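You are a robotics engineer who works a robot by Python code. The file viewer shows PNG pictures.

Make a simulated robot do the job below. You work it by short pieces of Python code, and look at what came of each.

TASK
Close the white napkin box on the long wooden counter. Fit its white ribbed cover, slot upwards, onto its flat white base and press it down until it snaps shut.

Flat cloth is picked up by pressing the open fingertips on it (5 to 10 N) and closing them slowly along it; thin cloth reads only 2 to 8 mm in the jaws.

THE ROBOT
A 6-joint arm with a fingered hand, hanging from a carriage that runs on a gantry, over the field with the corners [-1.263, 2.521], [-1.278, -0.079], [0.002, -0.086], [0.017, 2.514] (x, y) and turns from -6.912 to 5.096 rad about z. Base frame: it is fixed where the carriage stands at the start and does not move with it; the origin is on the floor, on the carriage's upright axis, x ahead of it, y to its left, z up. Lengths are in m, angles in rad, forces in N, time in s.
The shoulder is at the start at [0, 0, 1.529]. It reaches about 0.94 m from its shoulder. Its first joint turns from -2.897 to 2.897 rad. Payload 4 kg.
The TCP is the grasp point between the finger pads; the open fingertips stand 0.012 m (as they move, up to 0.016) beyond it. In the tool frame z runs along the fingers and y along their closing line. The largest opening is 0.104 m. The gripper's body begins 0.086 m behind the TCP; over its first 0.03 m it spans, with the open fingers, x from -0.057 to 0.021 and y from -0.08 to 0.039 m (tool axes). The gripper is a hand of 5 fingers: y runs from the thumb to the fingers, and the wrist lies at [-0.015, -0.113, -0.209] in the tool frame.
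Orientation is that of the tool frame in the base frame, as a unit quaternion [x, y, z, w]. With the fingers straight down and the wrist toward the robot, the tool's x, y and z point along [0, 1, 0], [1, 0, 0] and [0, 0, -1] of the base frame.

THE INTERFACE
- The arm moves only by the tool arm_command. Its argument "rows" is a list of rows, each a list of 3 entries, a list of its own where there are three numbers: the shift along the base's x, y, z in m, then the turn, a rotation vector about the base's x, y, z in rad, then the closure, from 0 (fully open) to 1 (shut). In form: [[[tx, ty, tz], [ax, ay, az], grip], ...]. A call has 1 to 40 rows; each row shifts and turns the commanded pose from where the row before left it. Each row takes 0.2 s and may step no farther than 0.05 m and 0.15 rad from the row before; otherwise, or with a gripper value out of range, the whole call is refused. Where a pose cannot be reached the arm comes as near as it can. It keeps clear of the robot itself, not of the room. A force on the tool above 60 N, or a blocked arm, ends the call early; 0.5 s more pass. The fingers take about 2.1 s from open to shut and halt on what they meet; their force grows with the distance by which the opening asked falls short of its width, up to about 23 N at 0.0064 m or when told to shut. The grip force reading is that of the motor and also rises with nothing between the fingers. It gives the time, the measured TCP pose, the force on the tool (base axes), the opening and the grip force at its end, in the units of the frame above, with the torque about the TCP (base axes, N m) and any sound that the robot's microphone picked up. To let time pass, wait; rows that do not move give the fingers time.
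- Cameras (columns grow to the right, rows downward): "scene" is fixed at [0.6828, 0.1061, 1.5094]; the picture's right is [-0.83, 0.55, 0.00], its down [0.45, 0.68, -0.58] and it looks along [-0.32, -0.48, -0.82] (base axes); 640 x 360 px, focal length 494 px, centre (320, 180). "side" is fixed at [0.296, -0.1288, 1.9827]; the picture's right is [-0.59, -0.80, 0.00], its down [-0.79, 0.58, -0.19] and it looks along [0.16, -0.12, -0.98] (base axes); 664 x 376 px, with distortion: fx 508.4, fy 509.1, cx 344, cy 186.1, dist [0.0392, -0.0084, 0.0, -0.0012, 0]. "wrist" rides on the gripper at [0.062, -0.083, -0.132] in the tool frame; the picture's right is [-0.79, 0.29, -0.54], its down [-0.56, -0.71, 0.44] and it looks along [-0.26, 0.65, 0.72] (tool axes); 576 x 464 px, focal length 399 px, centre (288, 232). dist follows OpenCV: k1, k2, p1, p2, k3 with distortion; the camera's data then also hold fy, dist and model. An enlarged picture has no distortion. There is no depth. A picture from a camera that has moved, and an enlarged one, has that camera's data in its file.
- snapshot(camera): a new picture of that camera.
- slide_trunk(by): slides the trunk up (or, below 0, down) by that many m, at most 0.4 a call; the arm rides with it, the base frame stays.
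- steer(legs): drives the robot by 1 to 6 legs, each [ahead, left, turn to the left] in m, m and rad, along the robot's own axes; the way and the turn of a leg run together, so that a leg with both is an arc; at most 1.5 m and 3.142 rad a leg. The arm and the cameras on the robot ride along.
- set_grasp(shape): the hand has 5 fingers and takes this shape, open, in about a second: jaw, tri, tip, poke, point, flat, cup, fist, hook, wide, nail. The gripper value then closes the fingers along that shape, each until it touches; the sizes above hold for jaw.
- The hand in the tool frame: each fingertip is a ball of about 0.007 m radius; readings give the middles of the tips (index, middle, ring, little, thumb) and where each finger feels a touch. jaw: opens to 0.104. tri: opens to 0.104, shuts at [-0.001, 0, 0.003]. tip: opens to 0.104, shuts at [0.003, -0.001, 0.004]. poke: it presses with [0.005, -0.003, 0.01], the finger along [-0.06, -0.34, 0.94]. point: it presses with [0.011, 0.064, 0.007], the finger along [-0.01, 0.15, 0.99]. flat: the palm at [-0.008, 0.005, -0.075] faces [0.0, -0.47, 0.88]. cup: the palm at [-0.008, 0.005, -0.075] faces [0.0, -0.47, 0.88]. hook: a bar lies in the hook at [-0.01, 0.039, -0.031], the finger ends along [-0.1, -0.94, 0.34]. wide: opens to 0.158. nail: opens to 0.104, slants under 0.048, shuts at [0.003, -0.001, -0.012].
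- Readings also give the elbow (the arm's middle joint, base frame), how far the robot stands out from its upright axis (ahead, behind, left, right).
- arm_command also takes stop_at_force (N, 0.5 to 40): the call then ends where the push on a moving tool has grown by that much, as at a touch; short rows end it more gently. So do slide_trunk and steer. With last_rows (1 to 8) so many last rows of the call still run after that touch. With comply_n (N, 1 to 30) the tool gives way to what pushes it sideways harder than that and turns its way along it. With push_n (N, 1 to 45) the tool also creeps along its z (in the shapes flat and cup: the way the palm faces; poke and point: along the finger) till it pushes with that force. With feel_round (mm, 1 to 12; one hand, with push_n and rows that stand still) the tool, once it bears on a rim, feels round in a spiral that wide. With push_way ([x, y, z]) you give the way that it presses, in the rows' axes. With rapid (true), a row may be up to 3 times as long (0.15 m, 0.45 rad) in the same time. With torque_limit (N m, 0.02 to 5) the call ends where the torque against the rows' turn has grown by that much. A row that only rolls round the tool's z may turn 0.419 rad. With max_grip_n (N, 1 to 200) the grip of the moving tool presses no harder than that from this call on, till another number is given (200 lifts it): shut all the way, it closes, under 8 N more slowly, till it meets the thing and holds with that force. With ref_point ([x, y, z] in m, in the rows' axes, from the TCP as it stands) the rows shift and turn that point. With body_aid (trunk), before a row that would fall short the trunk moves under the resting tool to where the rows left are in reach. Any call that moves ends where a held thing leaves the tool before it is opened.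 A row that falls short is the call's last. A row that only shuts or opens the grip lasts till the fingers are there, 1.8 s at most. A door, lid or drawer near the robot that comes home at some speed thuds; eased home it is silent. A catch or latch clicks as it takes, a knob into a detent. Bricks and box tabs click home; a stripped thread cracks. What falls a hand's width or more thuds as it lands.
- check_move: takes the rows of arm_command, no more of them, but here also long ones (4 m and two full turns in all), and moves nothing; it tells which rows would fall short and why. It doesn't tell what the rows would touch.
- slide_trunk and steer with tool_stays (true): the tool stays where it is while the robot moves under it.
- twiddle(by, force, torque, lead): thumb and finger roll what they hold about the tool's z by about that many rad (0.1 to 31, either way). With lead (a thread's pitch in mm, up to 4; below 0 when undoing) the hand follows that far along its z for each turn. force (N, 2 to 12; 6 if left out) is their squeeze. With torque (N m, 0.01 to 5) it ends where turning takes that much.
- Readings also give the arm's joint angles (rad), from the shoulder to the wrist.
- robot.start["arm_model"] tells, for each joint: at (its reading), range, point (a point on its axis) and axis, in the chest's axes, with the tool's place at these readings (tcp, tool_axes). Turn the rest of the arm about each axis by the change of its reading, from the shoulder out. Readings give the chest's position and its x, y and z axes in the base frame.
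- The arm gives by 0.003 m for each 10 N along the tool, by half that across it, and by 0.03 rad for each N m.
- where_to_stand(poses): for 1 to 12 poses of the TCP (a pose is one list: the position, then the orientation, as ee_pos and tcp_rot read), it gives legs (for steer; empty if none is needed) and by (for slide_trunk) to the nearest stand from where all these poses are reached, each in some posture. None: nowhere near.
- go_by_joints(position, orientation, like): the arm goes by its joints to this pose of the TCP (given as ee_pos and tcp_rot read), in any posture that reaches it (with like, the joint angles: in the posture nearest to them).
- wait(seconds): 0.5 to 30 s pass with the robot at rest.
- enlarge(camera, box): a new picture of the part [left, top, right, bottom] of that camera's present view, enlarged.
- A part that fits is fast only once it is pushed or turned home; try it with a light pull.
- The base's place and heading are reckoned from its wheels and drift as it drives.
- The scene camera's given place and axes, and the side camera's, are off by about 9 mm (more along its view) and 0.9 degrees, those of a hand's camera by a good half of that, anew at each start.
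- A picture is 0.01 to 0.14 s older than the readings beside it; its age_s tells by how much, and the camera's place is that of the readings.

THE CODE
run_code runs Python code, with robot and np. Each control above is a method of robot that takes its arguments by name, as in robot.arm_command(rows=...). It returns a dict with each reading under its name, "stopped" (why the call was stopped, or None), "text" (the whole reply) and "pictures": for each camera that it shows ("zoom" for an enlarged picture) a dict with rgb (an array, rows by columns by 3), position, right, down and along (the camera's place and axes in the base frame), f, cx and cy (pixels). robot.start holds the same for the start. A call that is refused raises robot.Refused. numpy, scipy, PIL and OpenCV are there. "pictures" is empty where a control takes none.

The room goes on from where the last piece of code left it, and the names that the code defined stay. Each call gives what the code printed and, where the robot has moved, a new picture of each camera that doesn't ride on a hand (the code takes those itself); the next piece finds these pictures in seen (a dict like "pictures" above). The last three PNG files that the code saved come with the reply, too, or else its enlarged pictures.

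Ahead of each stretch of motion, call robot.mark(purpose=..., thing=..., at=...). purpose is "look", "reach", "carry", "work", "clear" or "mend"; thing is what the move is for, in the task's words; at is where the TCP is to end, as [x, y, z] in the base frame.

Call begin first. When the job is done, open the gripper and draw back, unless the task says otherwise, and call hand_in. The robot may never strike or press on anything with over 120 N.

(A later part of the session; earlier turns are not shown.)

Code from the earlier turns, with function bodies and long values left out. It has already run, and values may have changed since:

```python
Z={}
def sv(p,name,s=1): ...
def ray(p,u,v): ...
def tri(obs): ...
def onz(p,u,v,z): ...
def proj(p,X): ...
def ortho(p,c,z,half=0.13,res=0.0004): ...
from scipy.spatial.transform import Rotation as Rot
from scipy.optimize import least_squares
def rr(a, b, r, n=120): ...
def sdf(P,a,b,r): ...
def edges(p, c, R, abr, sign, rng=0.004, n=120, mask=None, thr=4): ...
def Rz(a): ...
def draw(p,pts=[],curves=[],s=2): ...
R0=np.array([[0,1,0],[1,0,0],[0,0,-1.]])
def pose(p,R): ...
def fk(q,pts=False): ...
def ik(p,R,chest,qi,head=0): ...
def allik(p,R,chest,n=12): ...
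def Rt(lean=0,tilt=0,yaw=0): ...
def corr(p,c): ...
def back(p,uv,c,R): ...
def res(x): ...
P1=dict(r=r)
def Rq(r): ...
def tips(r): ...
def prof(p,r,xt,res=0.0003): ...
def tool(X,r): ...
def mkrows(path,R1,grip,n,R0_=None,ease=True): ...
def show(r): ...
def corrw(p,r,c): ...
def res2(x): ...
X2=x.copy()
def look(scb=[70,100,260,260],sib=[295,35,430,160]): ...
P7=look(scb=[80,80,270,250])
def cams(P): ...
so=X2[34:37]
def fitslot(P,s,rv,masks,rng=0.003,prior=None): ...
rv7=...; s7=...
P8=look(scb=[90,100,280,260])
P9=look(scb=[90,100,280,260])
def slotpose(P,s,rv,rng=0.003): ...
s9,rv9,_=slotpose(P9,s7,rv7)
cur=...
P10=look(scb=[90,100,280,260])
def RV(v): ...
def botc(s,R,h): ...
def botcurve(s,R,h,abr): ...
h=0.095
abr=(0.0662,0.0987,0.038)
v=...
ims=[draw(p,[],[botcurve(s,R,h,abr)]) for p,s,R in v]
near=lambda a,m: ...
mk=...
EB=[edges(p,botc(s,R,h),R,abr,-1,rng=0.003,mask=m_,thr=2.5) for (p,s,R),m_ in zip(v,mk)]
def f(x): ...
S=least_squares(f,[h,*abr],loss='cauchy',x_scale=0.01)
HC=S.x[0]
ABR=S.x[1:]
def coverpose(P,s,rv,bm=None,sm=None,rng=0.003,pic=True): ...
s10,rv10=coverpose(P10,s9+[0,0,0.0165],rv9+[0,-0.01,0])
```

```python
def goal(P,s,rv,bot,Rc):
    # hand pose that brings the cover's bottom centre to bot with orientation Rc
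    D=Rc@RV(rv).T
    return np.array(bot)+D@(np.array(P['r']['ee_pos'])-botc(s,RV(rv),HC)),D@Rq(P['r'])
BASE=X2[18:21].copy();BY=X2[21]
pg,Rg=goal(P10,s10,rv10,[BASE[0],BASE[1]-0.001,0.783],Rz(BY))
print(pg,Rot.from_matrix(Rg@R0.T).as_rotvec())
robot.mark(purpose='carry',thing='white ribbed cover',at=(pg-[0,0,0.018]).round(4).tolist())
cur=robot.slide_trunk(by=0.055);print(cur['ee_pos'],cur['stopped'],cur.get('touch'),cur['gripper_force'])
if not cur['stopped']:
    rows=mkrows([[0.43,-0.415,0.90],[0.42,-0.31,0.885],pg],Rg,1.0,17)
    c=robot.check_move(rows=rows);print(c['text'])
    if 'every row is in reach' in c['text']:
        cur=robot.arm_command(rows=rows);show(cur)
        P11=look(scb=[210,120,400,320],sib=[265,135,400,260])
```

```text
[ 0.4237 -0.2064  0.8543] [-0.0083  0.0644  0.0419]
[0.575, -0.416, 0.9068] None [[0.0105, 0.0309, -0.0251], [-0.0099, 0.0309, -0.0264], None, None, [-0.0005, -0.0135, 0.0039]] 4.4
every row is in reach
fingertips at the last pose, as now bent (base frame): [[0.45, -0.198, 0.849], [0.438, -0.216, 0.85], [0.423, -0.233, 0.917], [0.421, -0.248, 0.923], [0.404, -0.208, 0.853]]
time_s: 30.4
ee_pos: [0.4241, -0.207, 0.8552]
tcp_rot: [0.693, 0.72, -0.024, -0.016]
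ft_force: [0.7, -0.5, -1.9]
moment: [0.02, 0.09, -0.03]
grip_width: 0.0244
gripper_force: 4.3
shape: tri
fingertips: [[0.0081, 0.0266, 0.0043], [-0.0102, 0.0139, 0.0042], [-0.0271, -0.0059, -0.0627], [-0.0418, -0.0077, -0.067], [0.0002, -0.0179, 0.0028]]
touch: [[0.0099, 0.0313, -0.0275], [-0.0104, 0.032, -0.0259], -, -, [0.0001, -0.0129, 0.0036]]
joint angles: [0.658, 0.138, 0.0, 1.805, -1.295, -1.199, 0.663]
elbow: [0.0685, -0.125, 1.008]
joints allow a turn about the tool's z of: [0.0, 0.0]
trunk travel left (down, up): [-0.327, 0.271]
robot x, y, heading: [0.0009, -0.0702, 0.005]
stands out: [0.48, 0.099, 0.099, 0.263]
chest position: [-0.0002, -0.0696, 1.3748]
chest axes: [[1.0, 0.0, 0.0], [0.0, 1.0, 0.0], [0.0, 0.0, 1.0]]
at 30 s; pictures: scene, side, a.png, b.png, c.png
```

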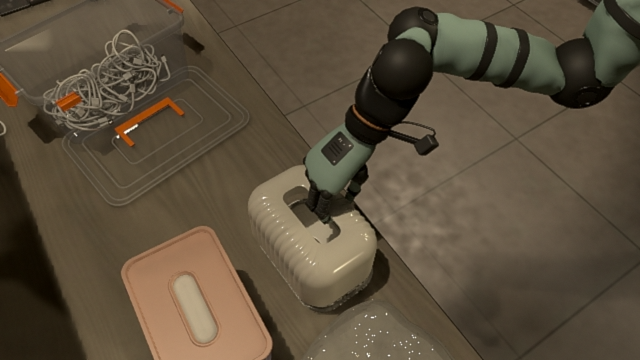

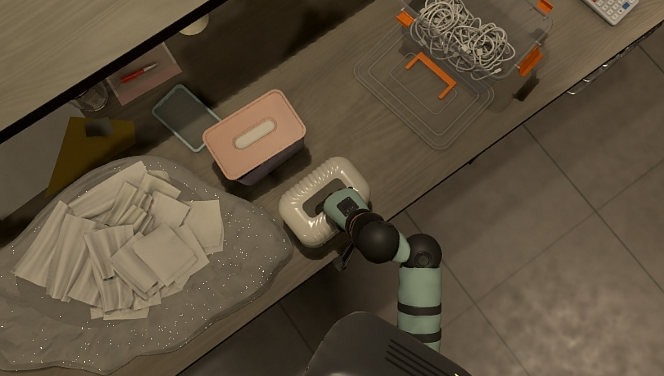

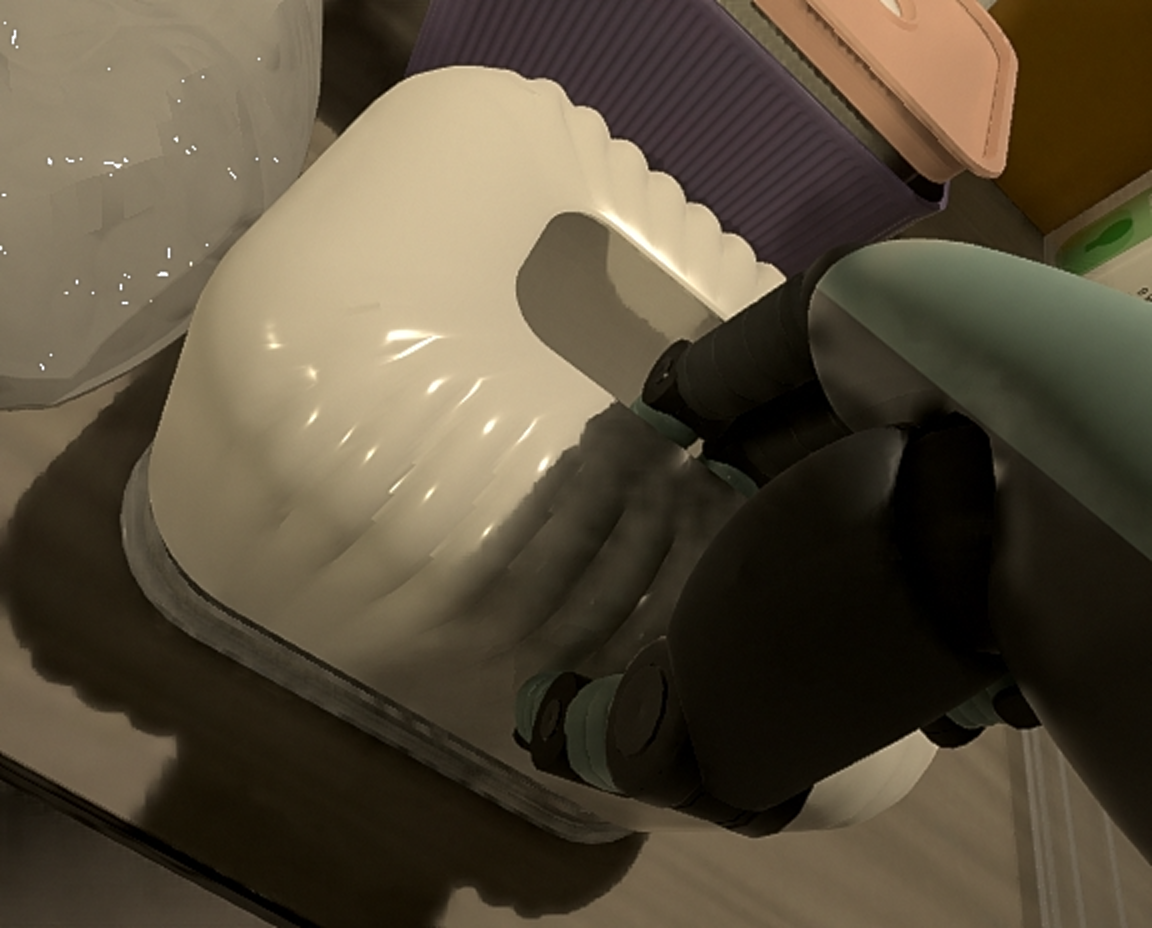

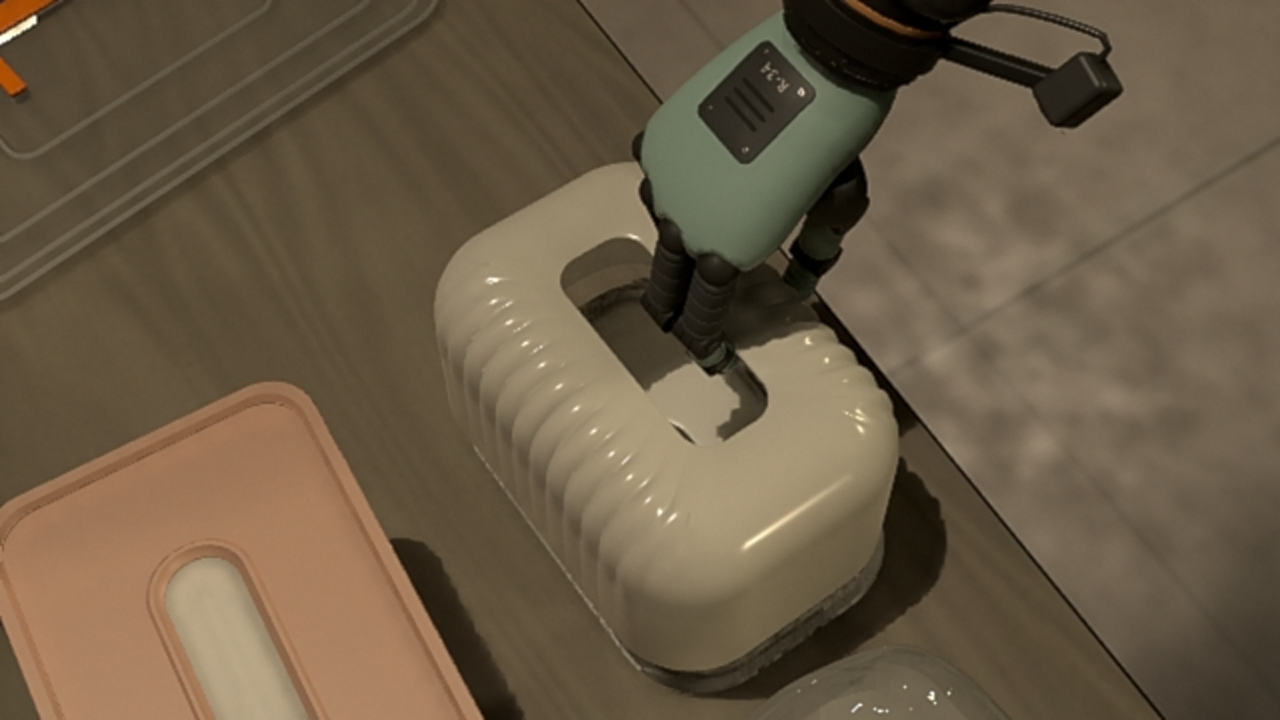

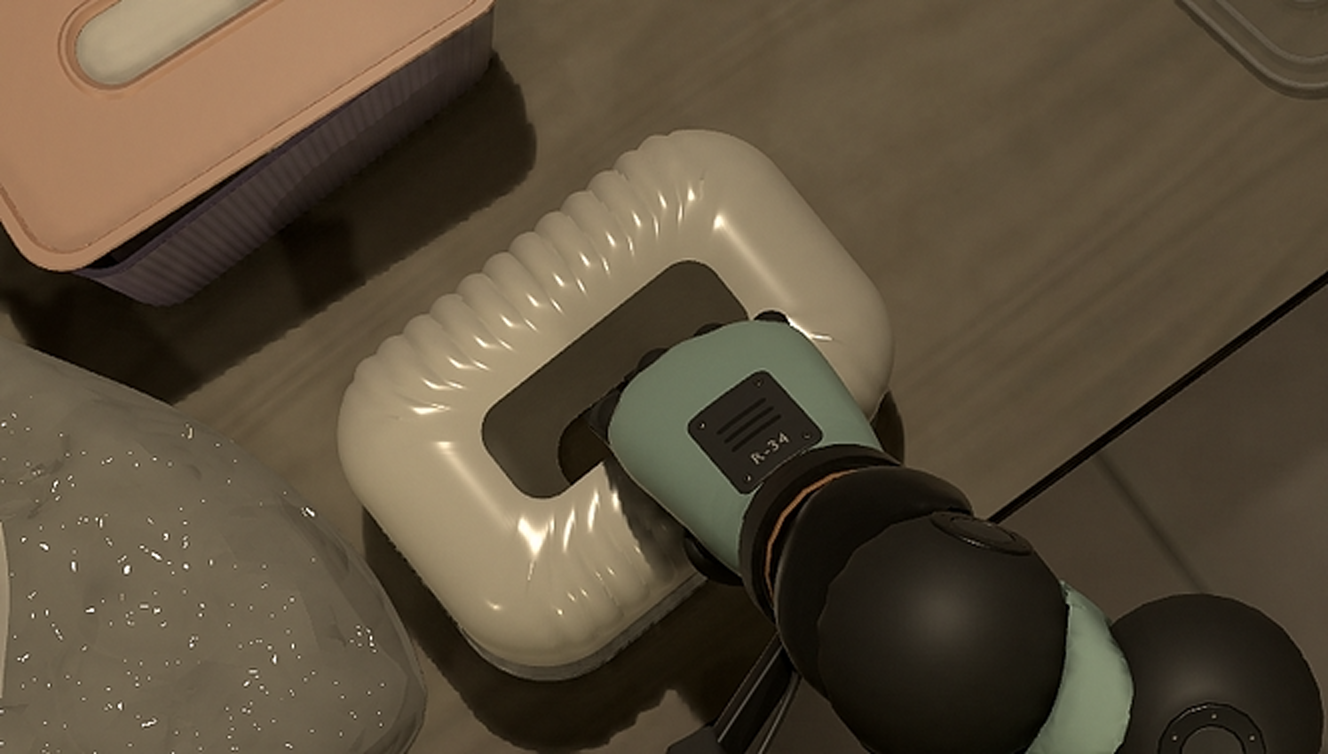

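```python
def carryover(Pa,s,rv,Pb):
    D=Rq(Pb['r'])@Rq(Pa['r']).T
    return np.array(Pb['r']['ee_pos'])+D@(s-np.array(Pa['r']['ee_pos'])),Rot.from_matrix(D@RV(rv)).as_rotvec()
s,rv=carryover(P10,s10,rv10,P11);print(s,rv)
BM=dict(w=lambda a,m:m[0]<-0.3 and a[1]>-0.03,si=lambda a,m:(m[0]<-0.3) and a[1]>0.03,sc=lambda a,m:m[1]>0.4)
s11,rv11=coverpose(P11,s+[-0.001,0,0.003],rv+[0,-0.09,0],bm=BM,rng=0.004)
```

```text
[ 0.477  -0.2043  0.8803] [-0.0032 -0.0078  0.0397]
slot [ 0.4774 -0.2053  0.8824] rv [ 0.0114 -0.0391  0.0497] bottom [ 0.4811 -0.2041  0.7866] res 0.48 {'w': 40, 'sc': 56, 'si': 70} {'w': 28, 'si': 16, 'sc': 24}
 in tool [-0.0006  0.0517 -0.0302] rel rot [ 0.0205 -0.0962  0.0116]
at 30 s; pictures: a.png, b.png, c.png
```

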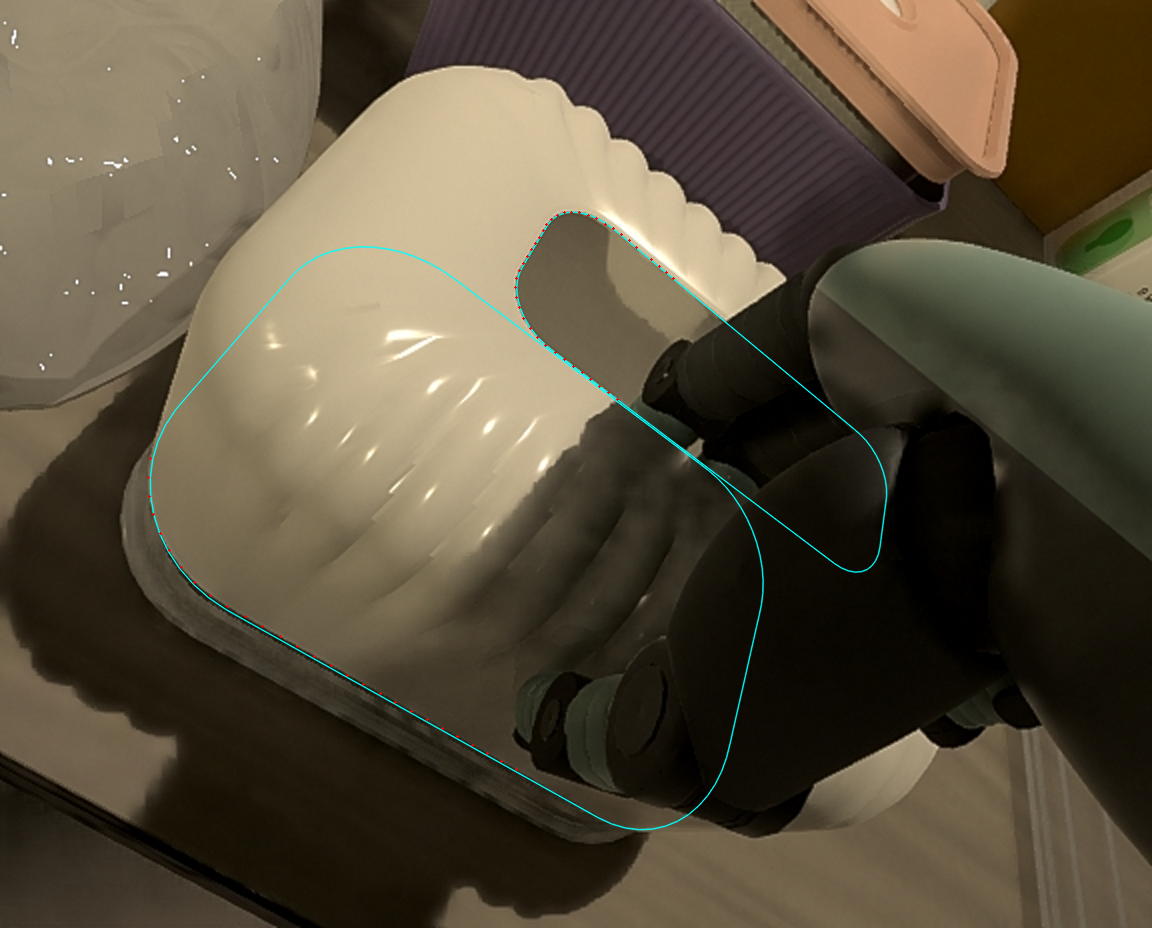

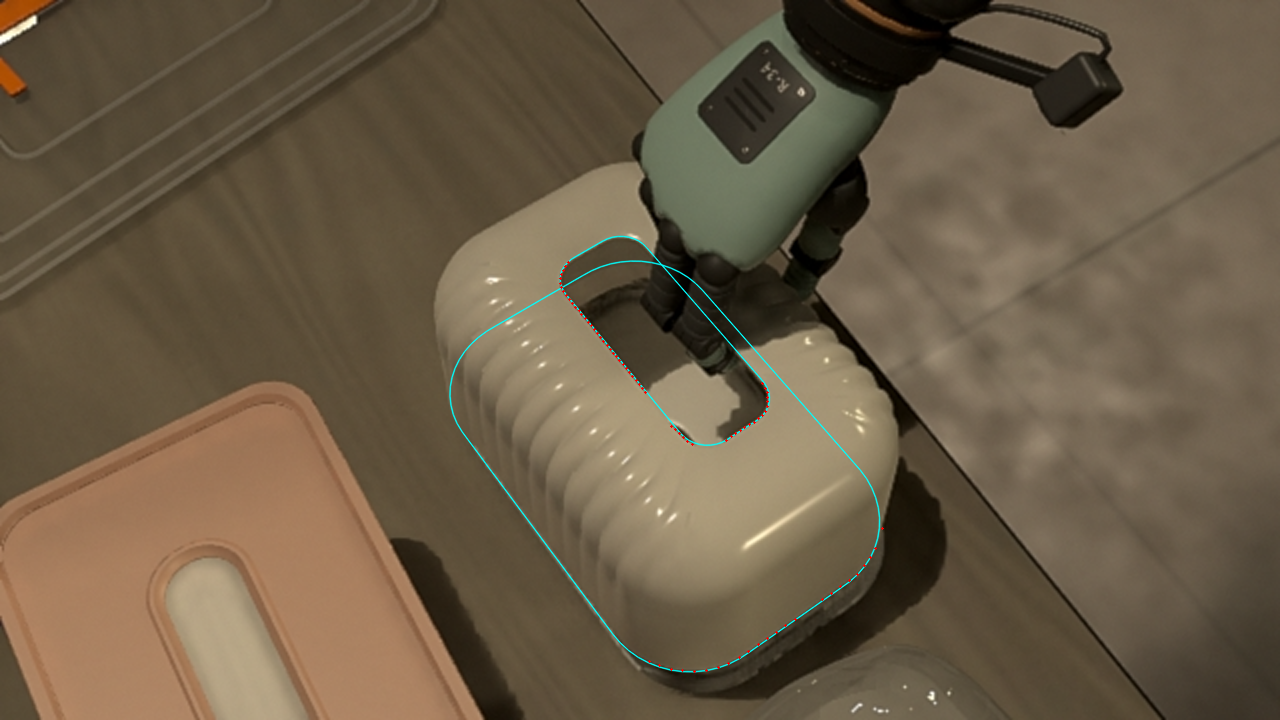

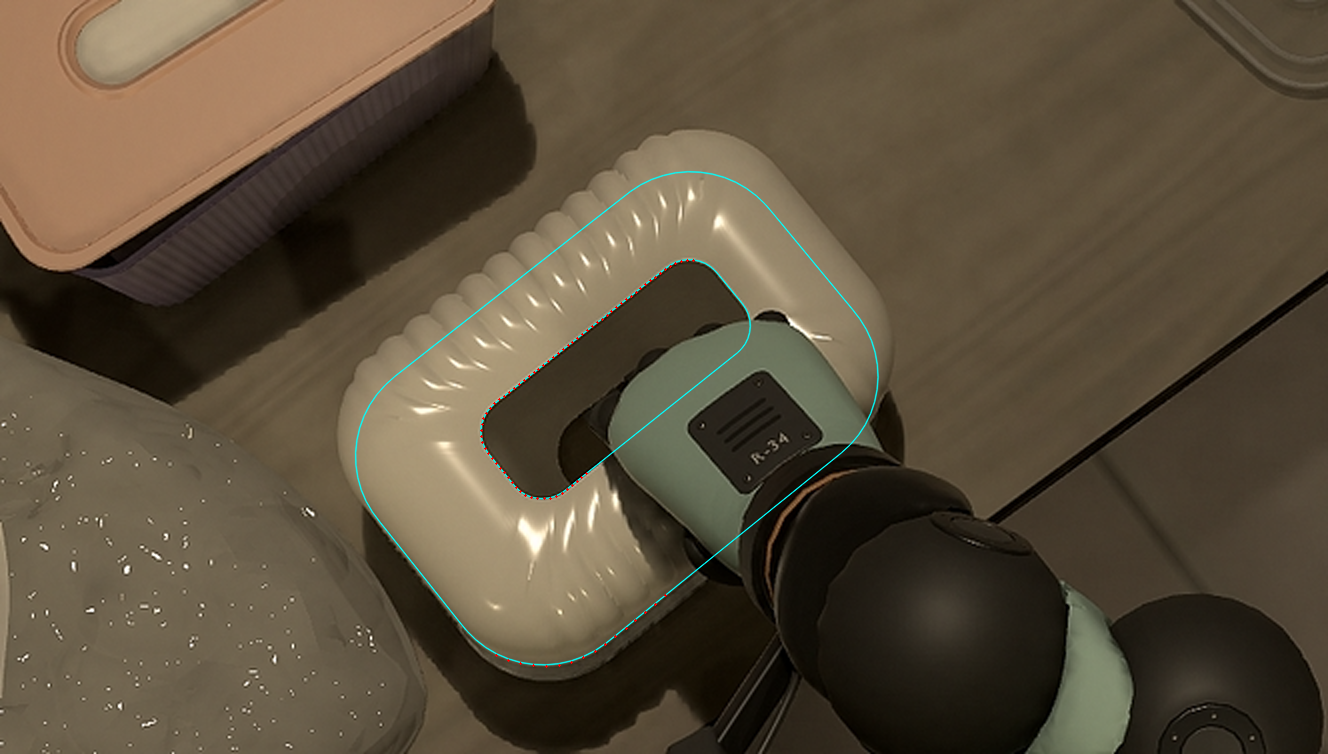

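```python
P11b=look(scb=[240,160,385,318],sib=[272,150,383,255])
SMf=dict(sc=lambda a,m:(a[1]>0.04 and a[0]<0.003) or (a[0]>0.0 and a[1]<0.015),si=lambda a,m:a[1]>0.03 or a[0]>0.0)
BMf=dict(si=lambda a,m:(m[0]<-0.3) and a[1]>0.02,sc=lambda a,m:m[1]>0.4 or (m[0]>0.5 and a[1]>0.04))
print('fixed');sf,rvf=coverpose(P11b,s11,rv11,bm=BMf,sm=SMf,rng=0.0015)
print('wrist');sw,rvw=coverpose(P11b,s11,rv11,bm=dict(w=BM['w']),sm=dict(w=lambda a,m:a[1]>0.022),rng=0.002,pic=False)
c=cams(P11b)
Cb=[botcurve(BASE,Rz(BY),0,X2[22:25])]
im=dict(c['w']);im['rgb']=np.clip(c['w']['rgb']*2.0,0,255).astype(np.uint8)
sv(draw(im,[],Cb+[botcurve(sf,RV(rvf),HC,ABR)],s=3)[560:1350,100:1100],'a.png')
```

```text
fixed
slot [ 0.4774 -0.2055  0.8816] rv [ 0.0088 -0.0329  0.0475] bottom [ 0.4805 -0.2046  0.7858] res 0.23 {'sc': 50, 'si': 77} {'si': 18, 'sc': 33}
 in tool [-0.0008  0.0517 -0.0294] rel rot [ 0.0181 -0.0899  0.0093]
wrist
slot [ 0.4776 -0.2051  0.8821] rv [ 0.0175 -0.0443  0.0491] bottom [ 0.4818 -0.2033  0.7863] res 0.09 {'w': 41} {'w': 27}
 in tool [-0.0005  0.052  -0.0299] rel rot [ 0.0266 -0.1015  0.0112]
at 30 s; pictures: b.png, c.png, a.png
```

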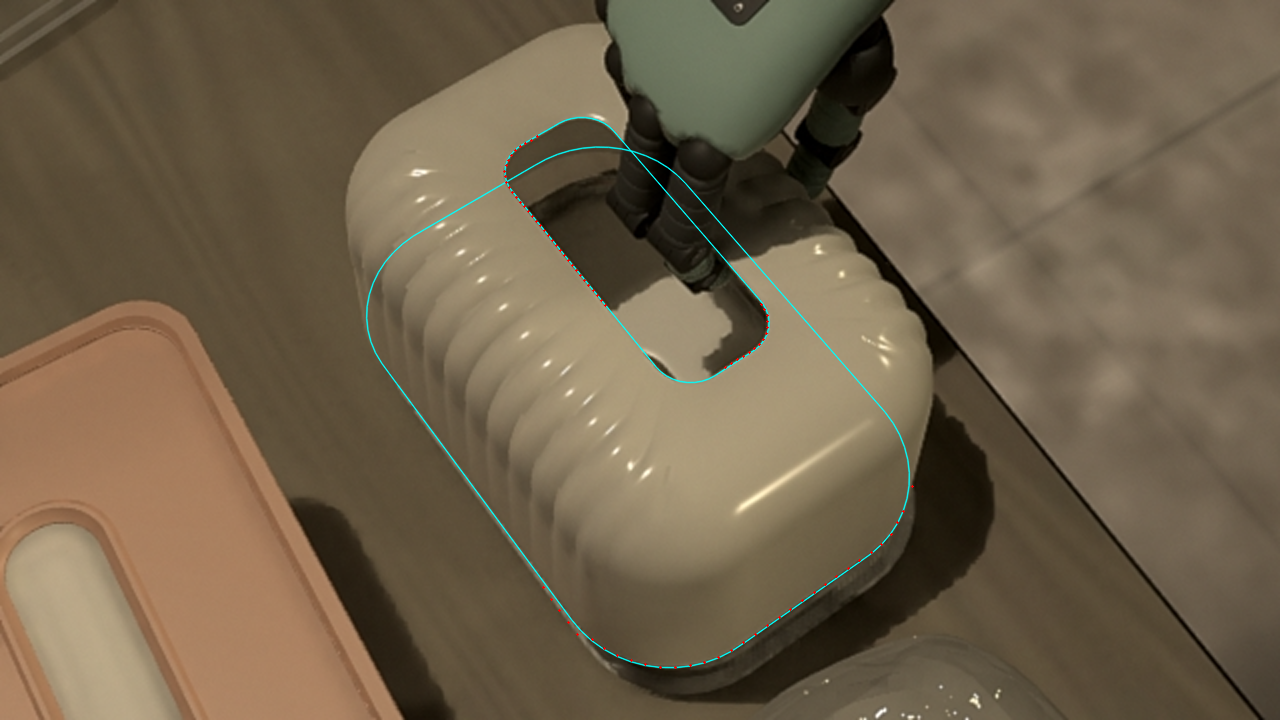

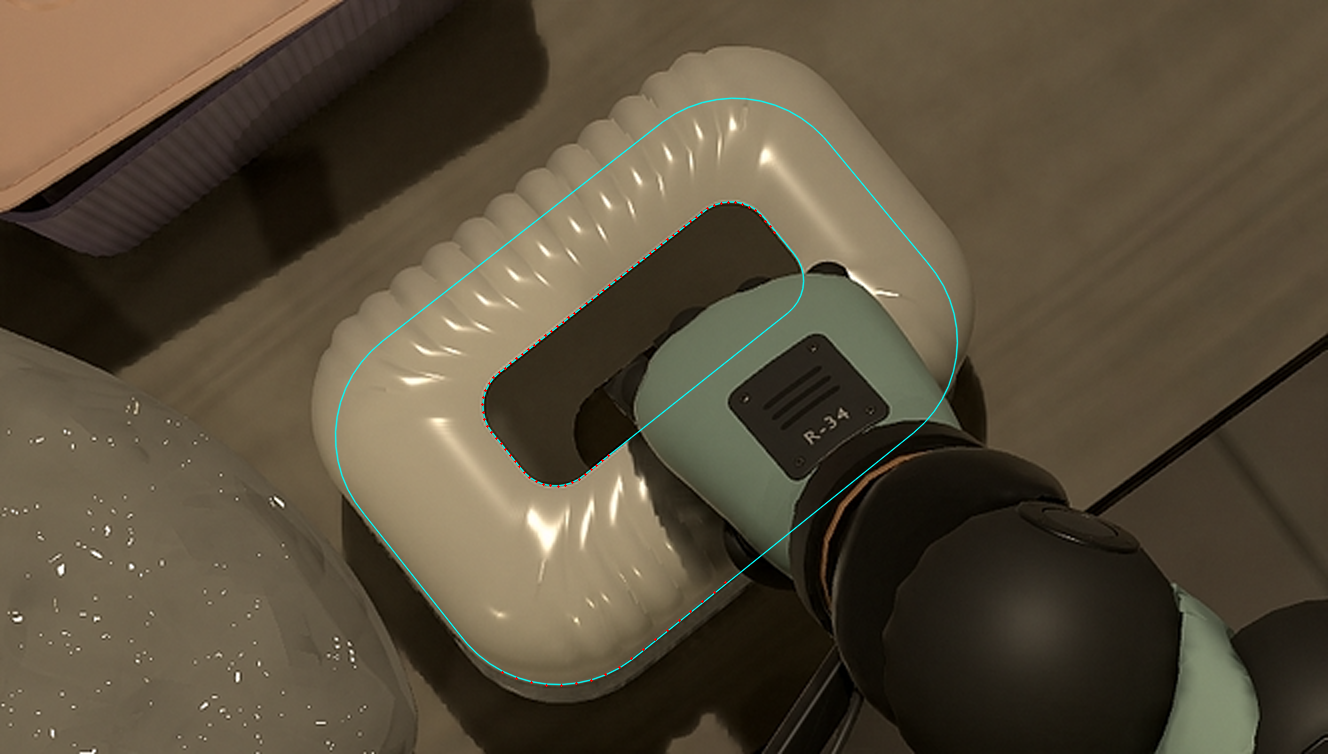

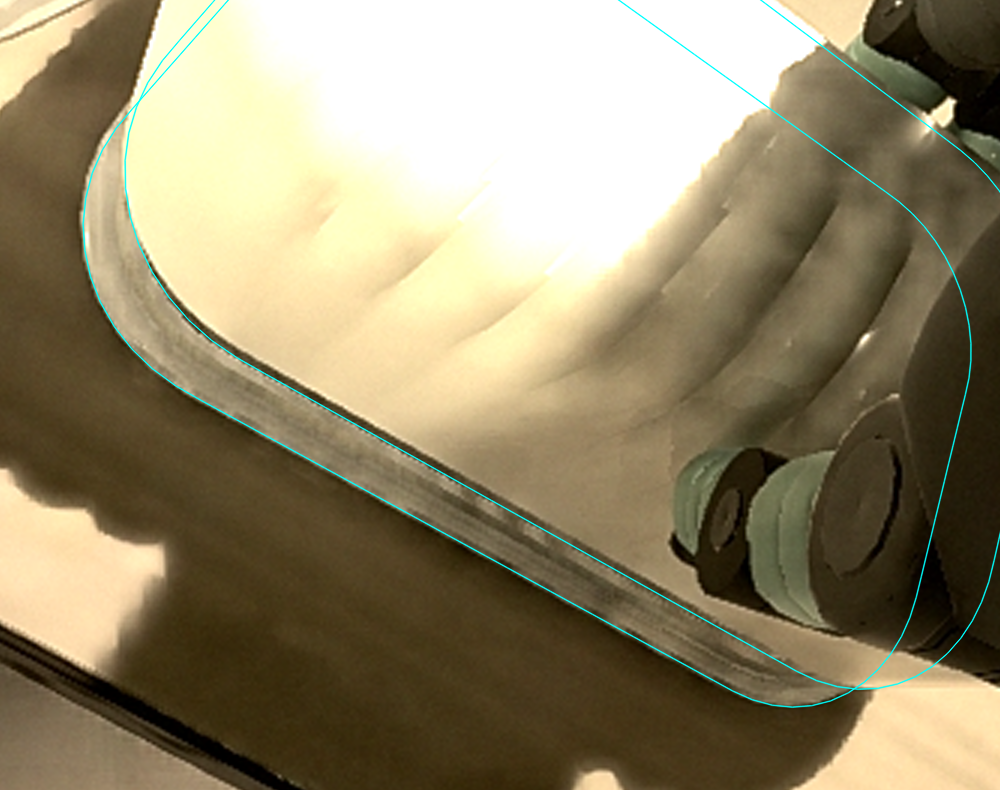

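```python
s,rv=(sf+sw)/2,(rvf+rvw)/2
pg,Rg=goal(P11b,s,rv,[BASE[0],BASE[1],0.7725],Rz(BY))
print(pg,Rot.from_matrix(Rg@R0.T).as_rotvec())
rows=mkrows([pg],Rg,1.0,4)
c=robot.check_move(rows=rows);print(c['text'])
cur=robot.arm_command(rows=rows);show(cur)
P12=look(scb=[240,160,385,318],sib=[272,150,383,255])
s_,rv_=carryover(P11b,s,rv,P12)
print('fixed');sf,rvf=coverpose(P12,s_,rv_,bm=BMf,sm=SMf,rng=0.002)
print('wrist');sw,rvw=coverpose(P12,s_,rv_,bm=dict(w=BM['w']),sm=dict(w=lambda a,m:a[1]>0.022),rng=0.002,pic=False)
c=cams(P12)
im=dict(c['w']);im['rgb']=np.clip(c['w']['rgb']*2.0,0,255).astype(np.uint8)
sv(draw(im,[],Cb+[botcurve(sf,RV(rvf),HC,ABR)],s=3)[560:1350,100:1100],'a.png')
```

```text
[ 0.4224 -0.2044  0.8439] [-0.0244  0.0952  0.0331]
every row is in reach
fingertips at the last pose, as now bent (base frame): [[0.449, -0.195, 0.837], [0.436, -0.214, 0.838], [0.423, -0.23, 0.906], [0.422, -0.245, 0.913], [0.403, -0.205, 0.842]]
time_s: 31.7
ee_pos: [0.4219, -0.2043, 0.8432]
tcp_rot: [0.695, 0.717, -0.042, -0.025]
ft_force: [0.5, 0.6, -0.7]
moment: [-0.03, 0.07, -0.02]
grip_width: 0.0245
gripper_force: 4.3
shape: tri
fingertips: [[0.0081, 0.0266, 0.0043], [-0.0102, 0.0139, 0.0042], [-0.0271, -0.0059, -0.0627], [-0.0418, -0.0077, -0.067], [0.0002, -0.0179, 0.0028]]
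touch: [[0.0106, 0.0308, -0.0273], [-0.0105, 0.0318, -0.0257], -, -, [-0.0001, -0.0121, 0.0032]]
joint angles: [0.623, 0.124, 0.0, 1.785, -1.203, -1.239, 0.592]
elbow: [0.0692, -0.1193, 1.008]
joints allow a turn about the tool's z of: [0.0, -0.175]
trunk travel left (down, up): [-0.327, 0.271]
robot x, y, heading: [0.001, -0.0702, 0.005]
stands out: [0.48, 0.099, 0.099, 0.251]
chest position: [-0.0001, -0.0696, 1.3748]
chest axes: [[1.0, 0.0, 0.0], [0.0, 1.0, 0.0], [0.0, 0.0, 1.0]]
fixed
slot [ 0.4767 -0.2019  0.8689] rv [0.0029 0.005  0.0432] bottom [ 0.4762 -0.2017  0.7729] res 0.19 {'sc': 48, 'si': 72} {'si': 18, 'sc': 19}
 in tool [ 0.      0.0521 -0.0308] rel rot [ 0.025  -0.0903  0.0123]
wrist
slot [ 0.4732 -0.2012  0.8717] rv [-0.0091  0.0051  0.0546] bottom [ 0.4728 -0.2021  0.7758] res 0.18 {'w': 40} {'w': 28}
 in tool [ 0.0008  0.0485 -0.0333] rel rot [ 0.0124 -0.0902  0.023 ]
at 32 s; pictures: scene, side, b.png, c.png, a.png
```

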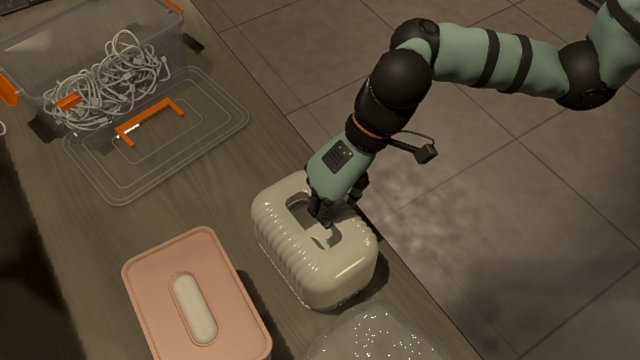

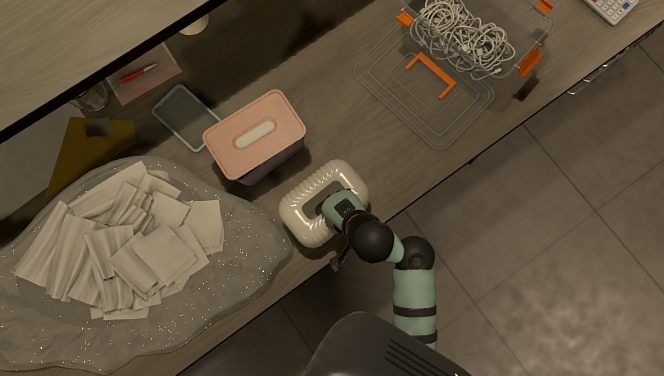

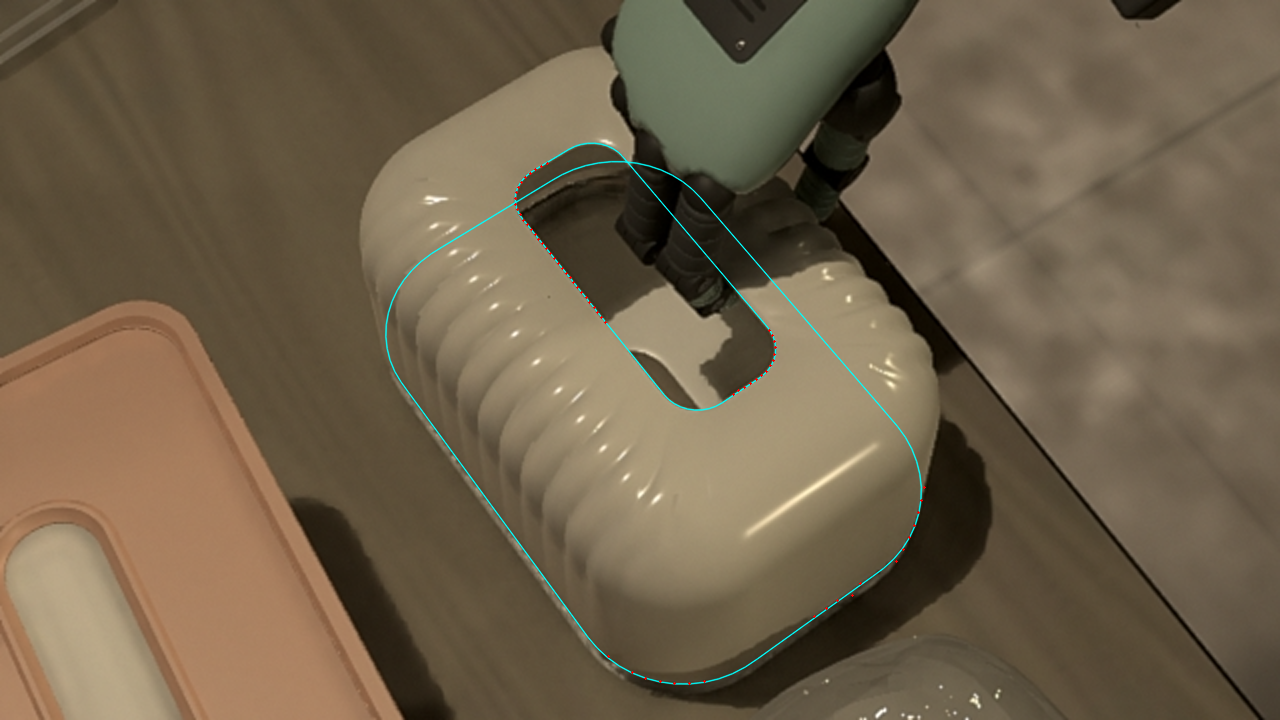

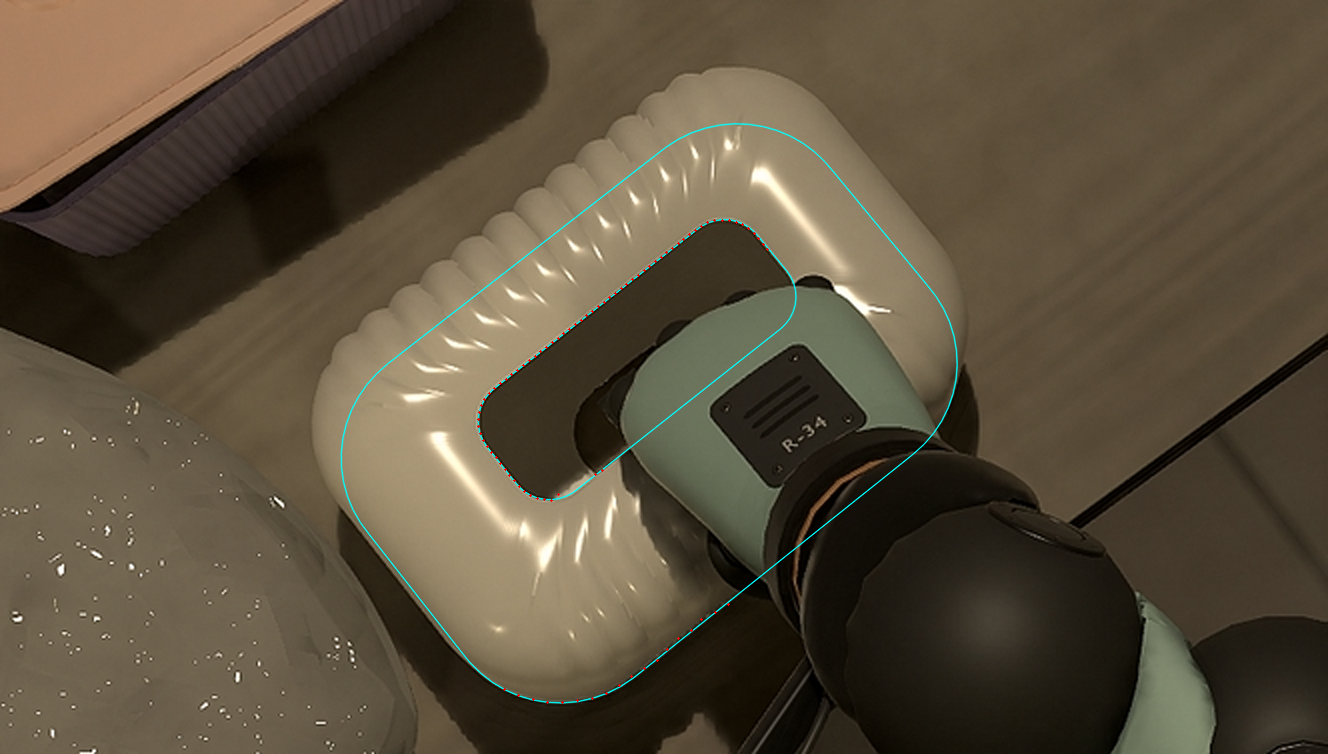

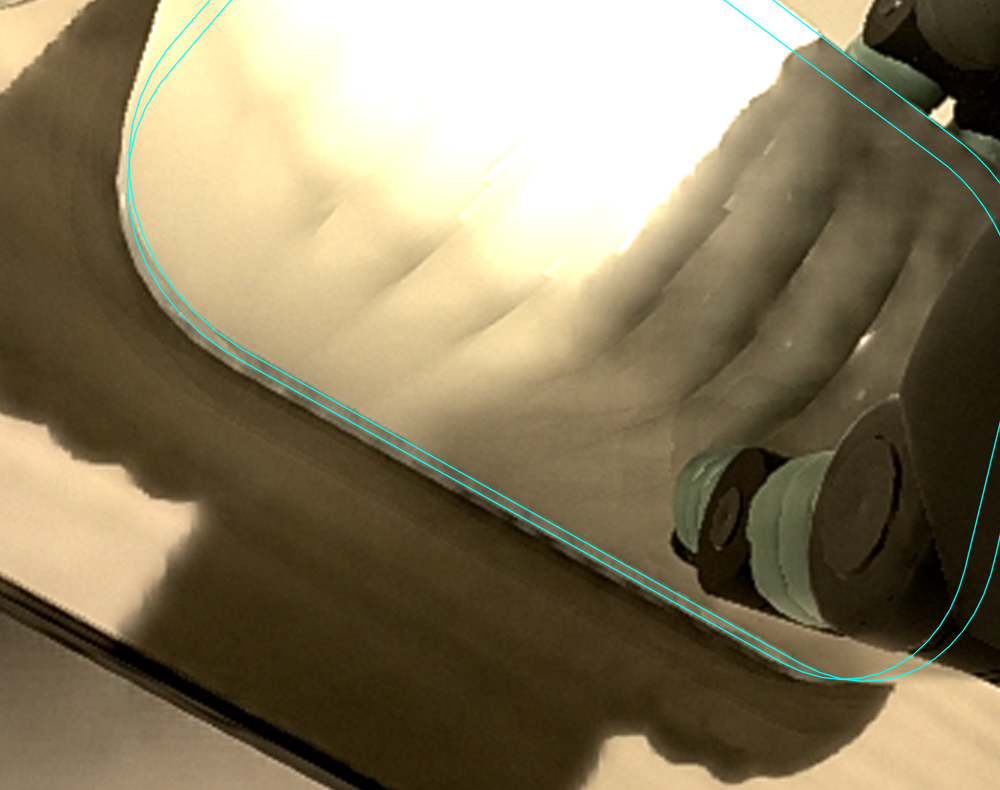

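```python
zz=robot.enlarge(camera='scene',box=[290,255,385,318])['pictures']['zoom']
z2=corr(zz,X2[6:12]);z2['rgb']=np.clip(zz['rgb']*1.7,0,255).astype(np.uint8)
sv(np.vstack([draw(z2),draw(z2,[],Cb+[botcurve(sf,RV(rvf),HC,ABR)])]),'a.png')
zw=robot.enlarge(camera='wrist',box=[40,200,330,440])['pictures']['zoom']
sv(np.clip(zw['rgb']*1.8,0,255).astype(np.uint8),'b.png',2)
print(P12['w']['position'],tool(P12['w']['position'],P12['r']),tool(P11b['w']['position'],P11b['r']),tool(P10['w']['position'],P10['r']),zw['position'])
print(P12['w']['along']@Rq(P12['r']),P11b['w']['along']@Rq(P11b['r']),P10['w']['along']@Rq(P10['r']))
d=np.abs(P12['w']['rgb'].astype(int)-P11b['w']['rgb']).astype(np.uint8)
sv(np.clip(d*3.0,0,255).astype(np.uint8),'c.png',2)
```

```text
[ 0.3501 -0.1409  0.9821] [ 0.0625 -0.0827 -0.1331] [ 0.0617 -0.082  -0.1329] [ 0.0625 -0.0823 -0.1319] [ 0.3501 -0.1409  0.9821]
[-0.2554  0.6467  0.7186] [-0.2569  0.6468  0.7181] [-0.258   0.6504  0.7144]
at 32 s; pictures: a.png, b.png, c.png
```

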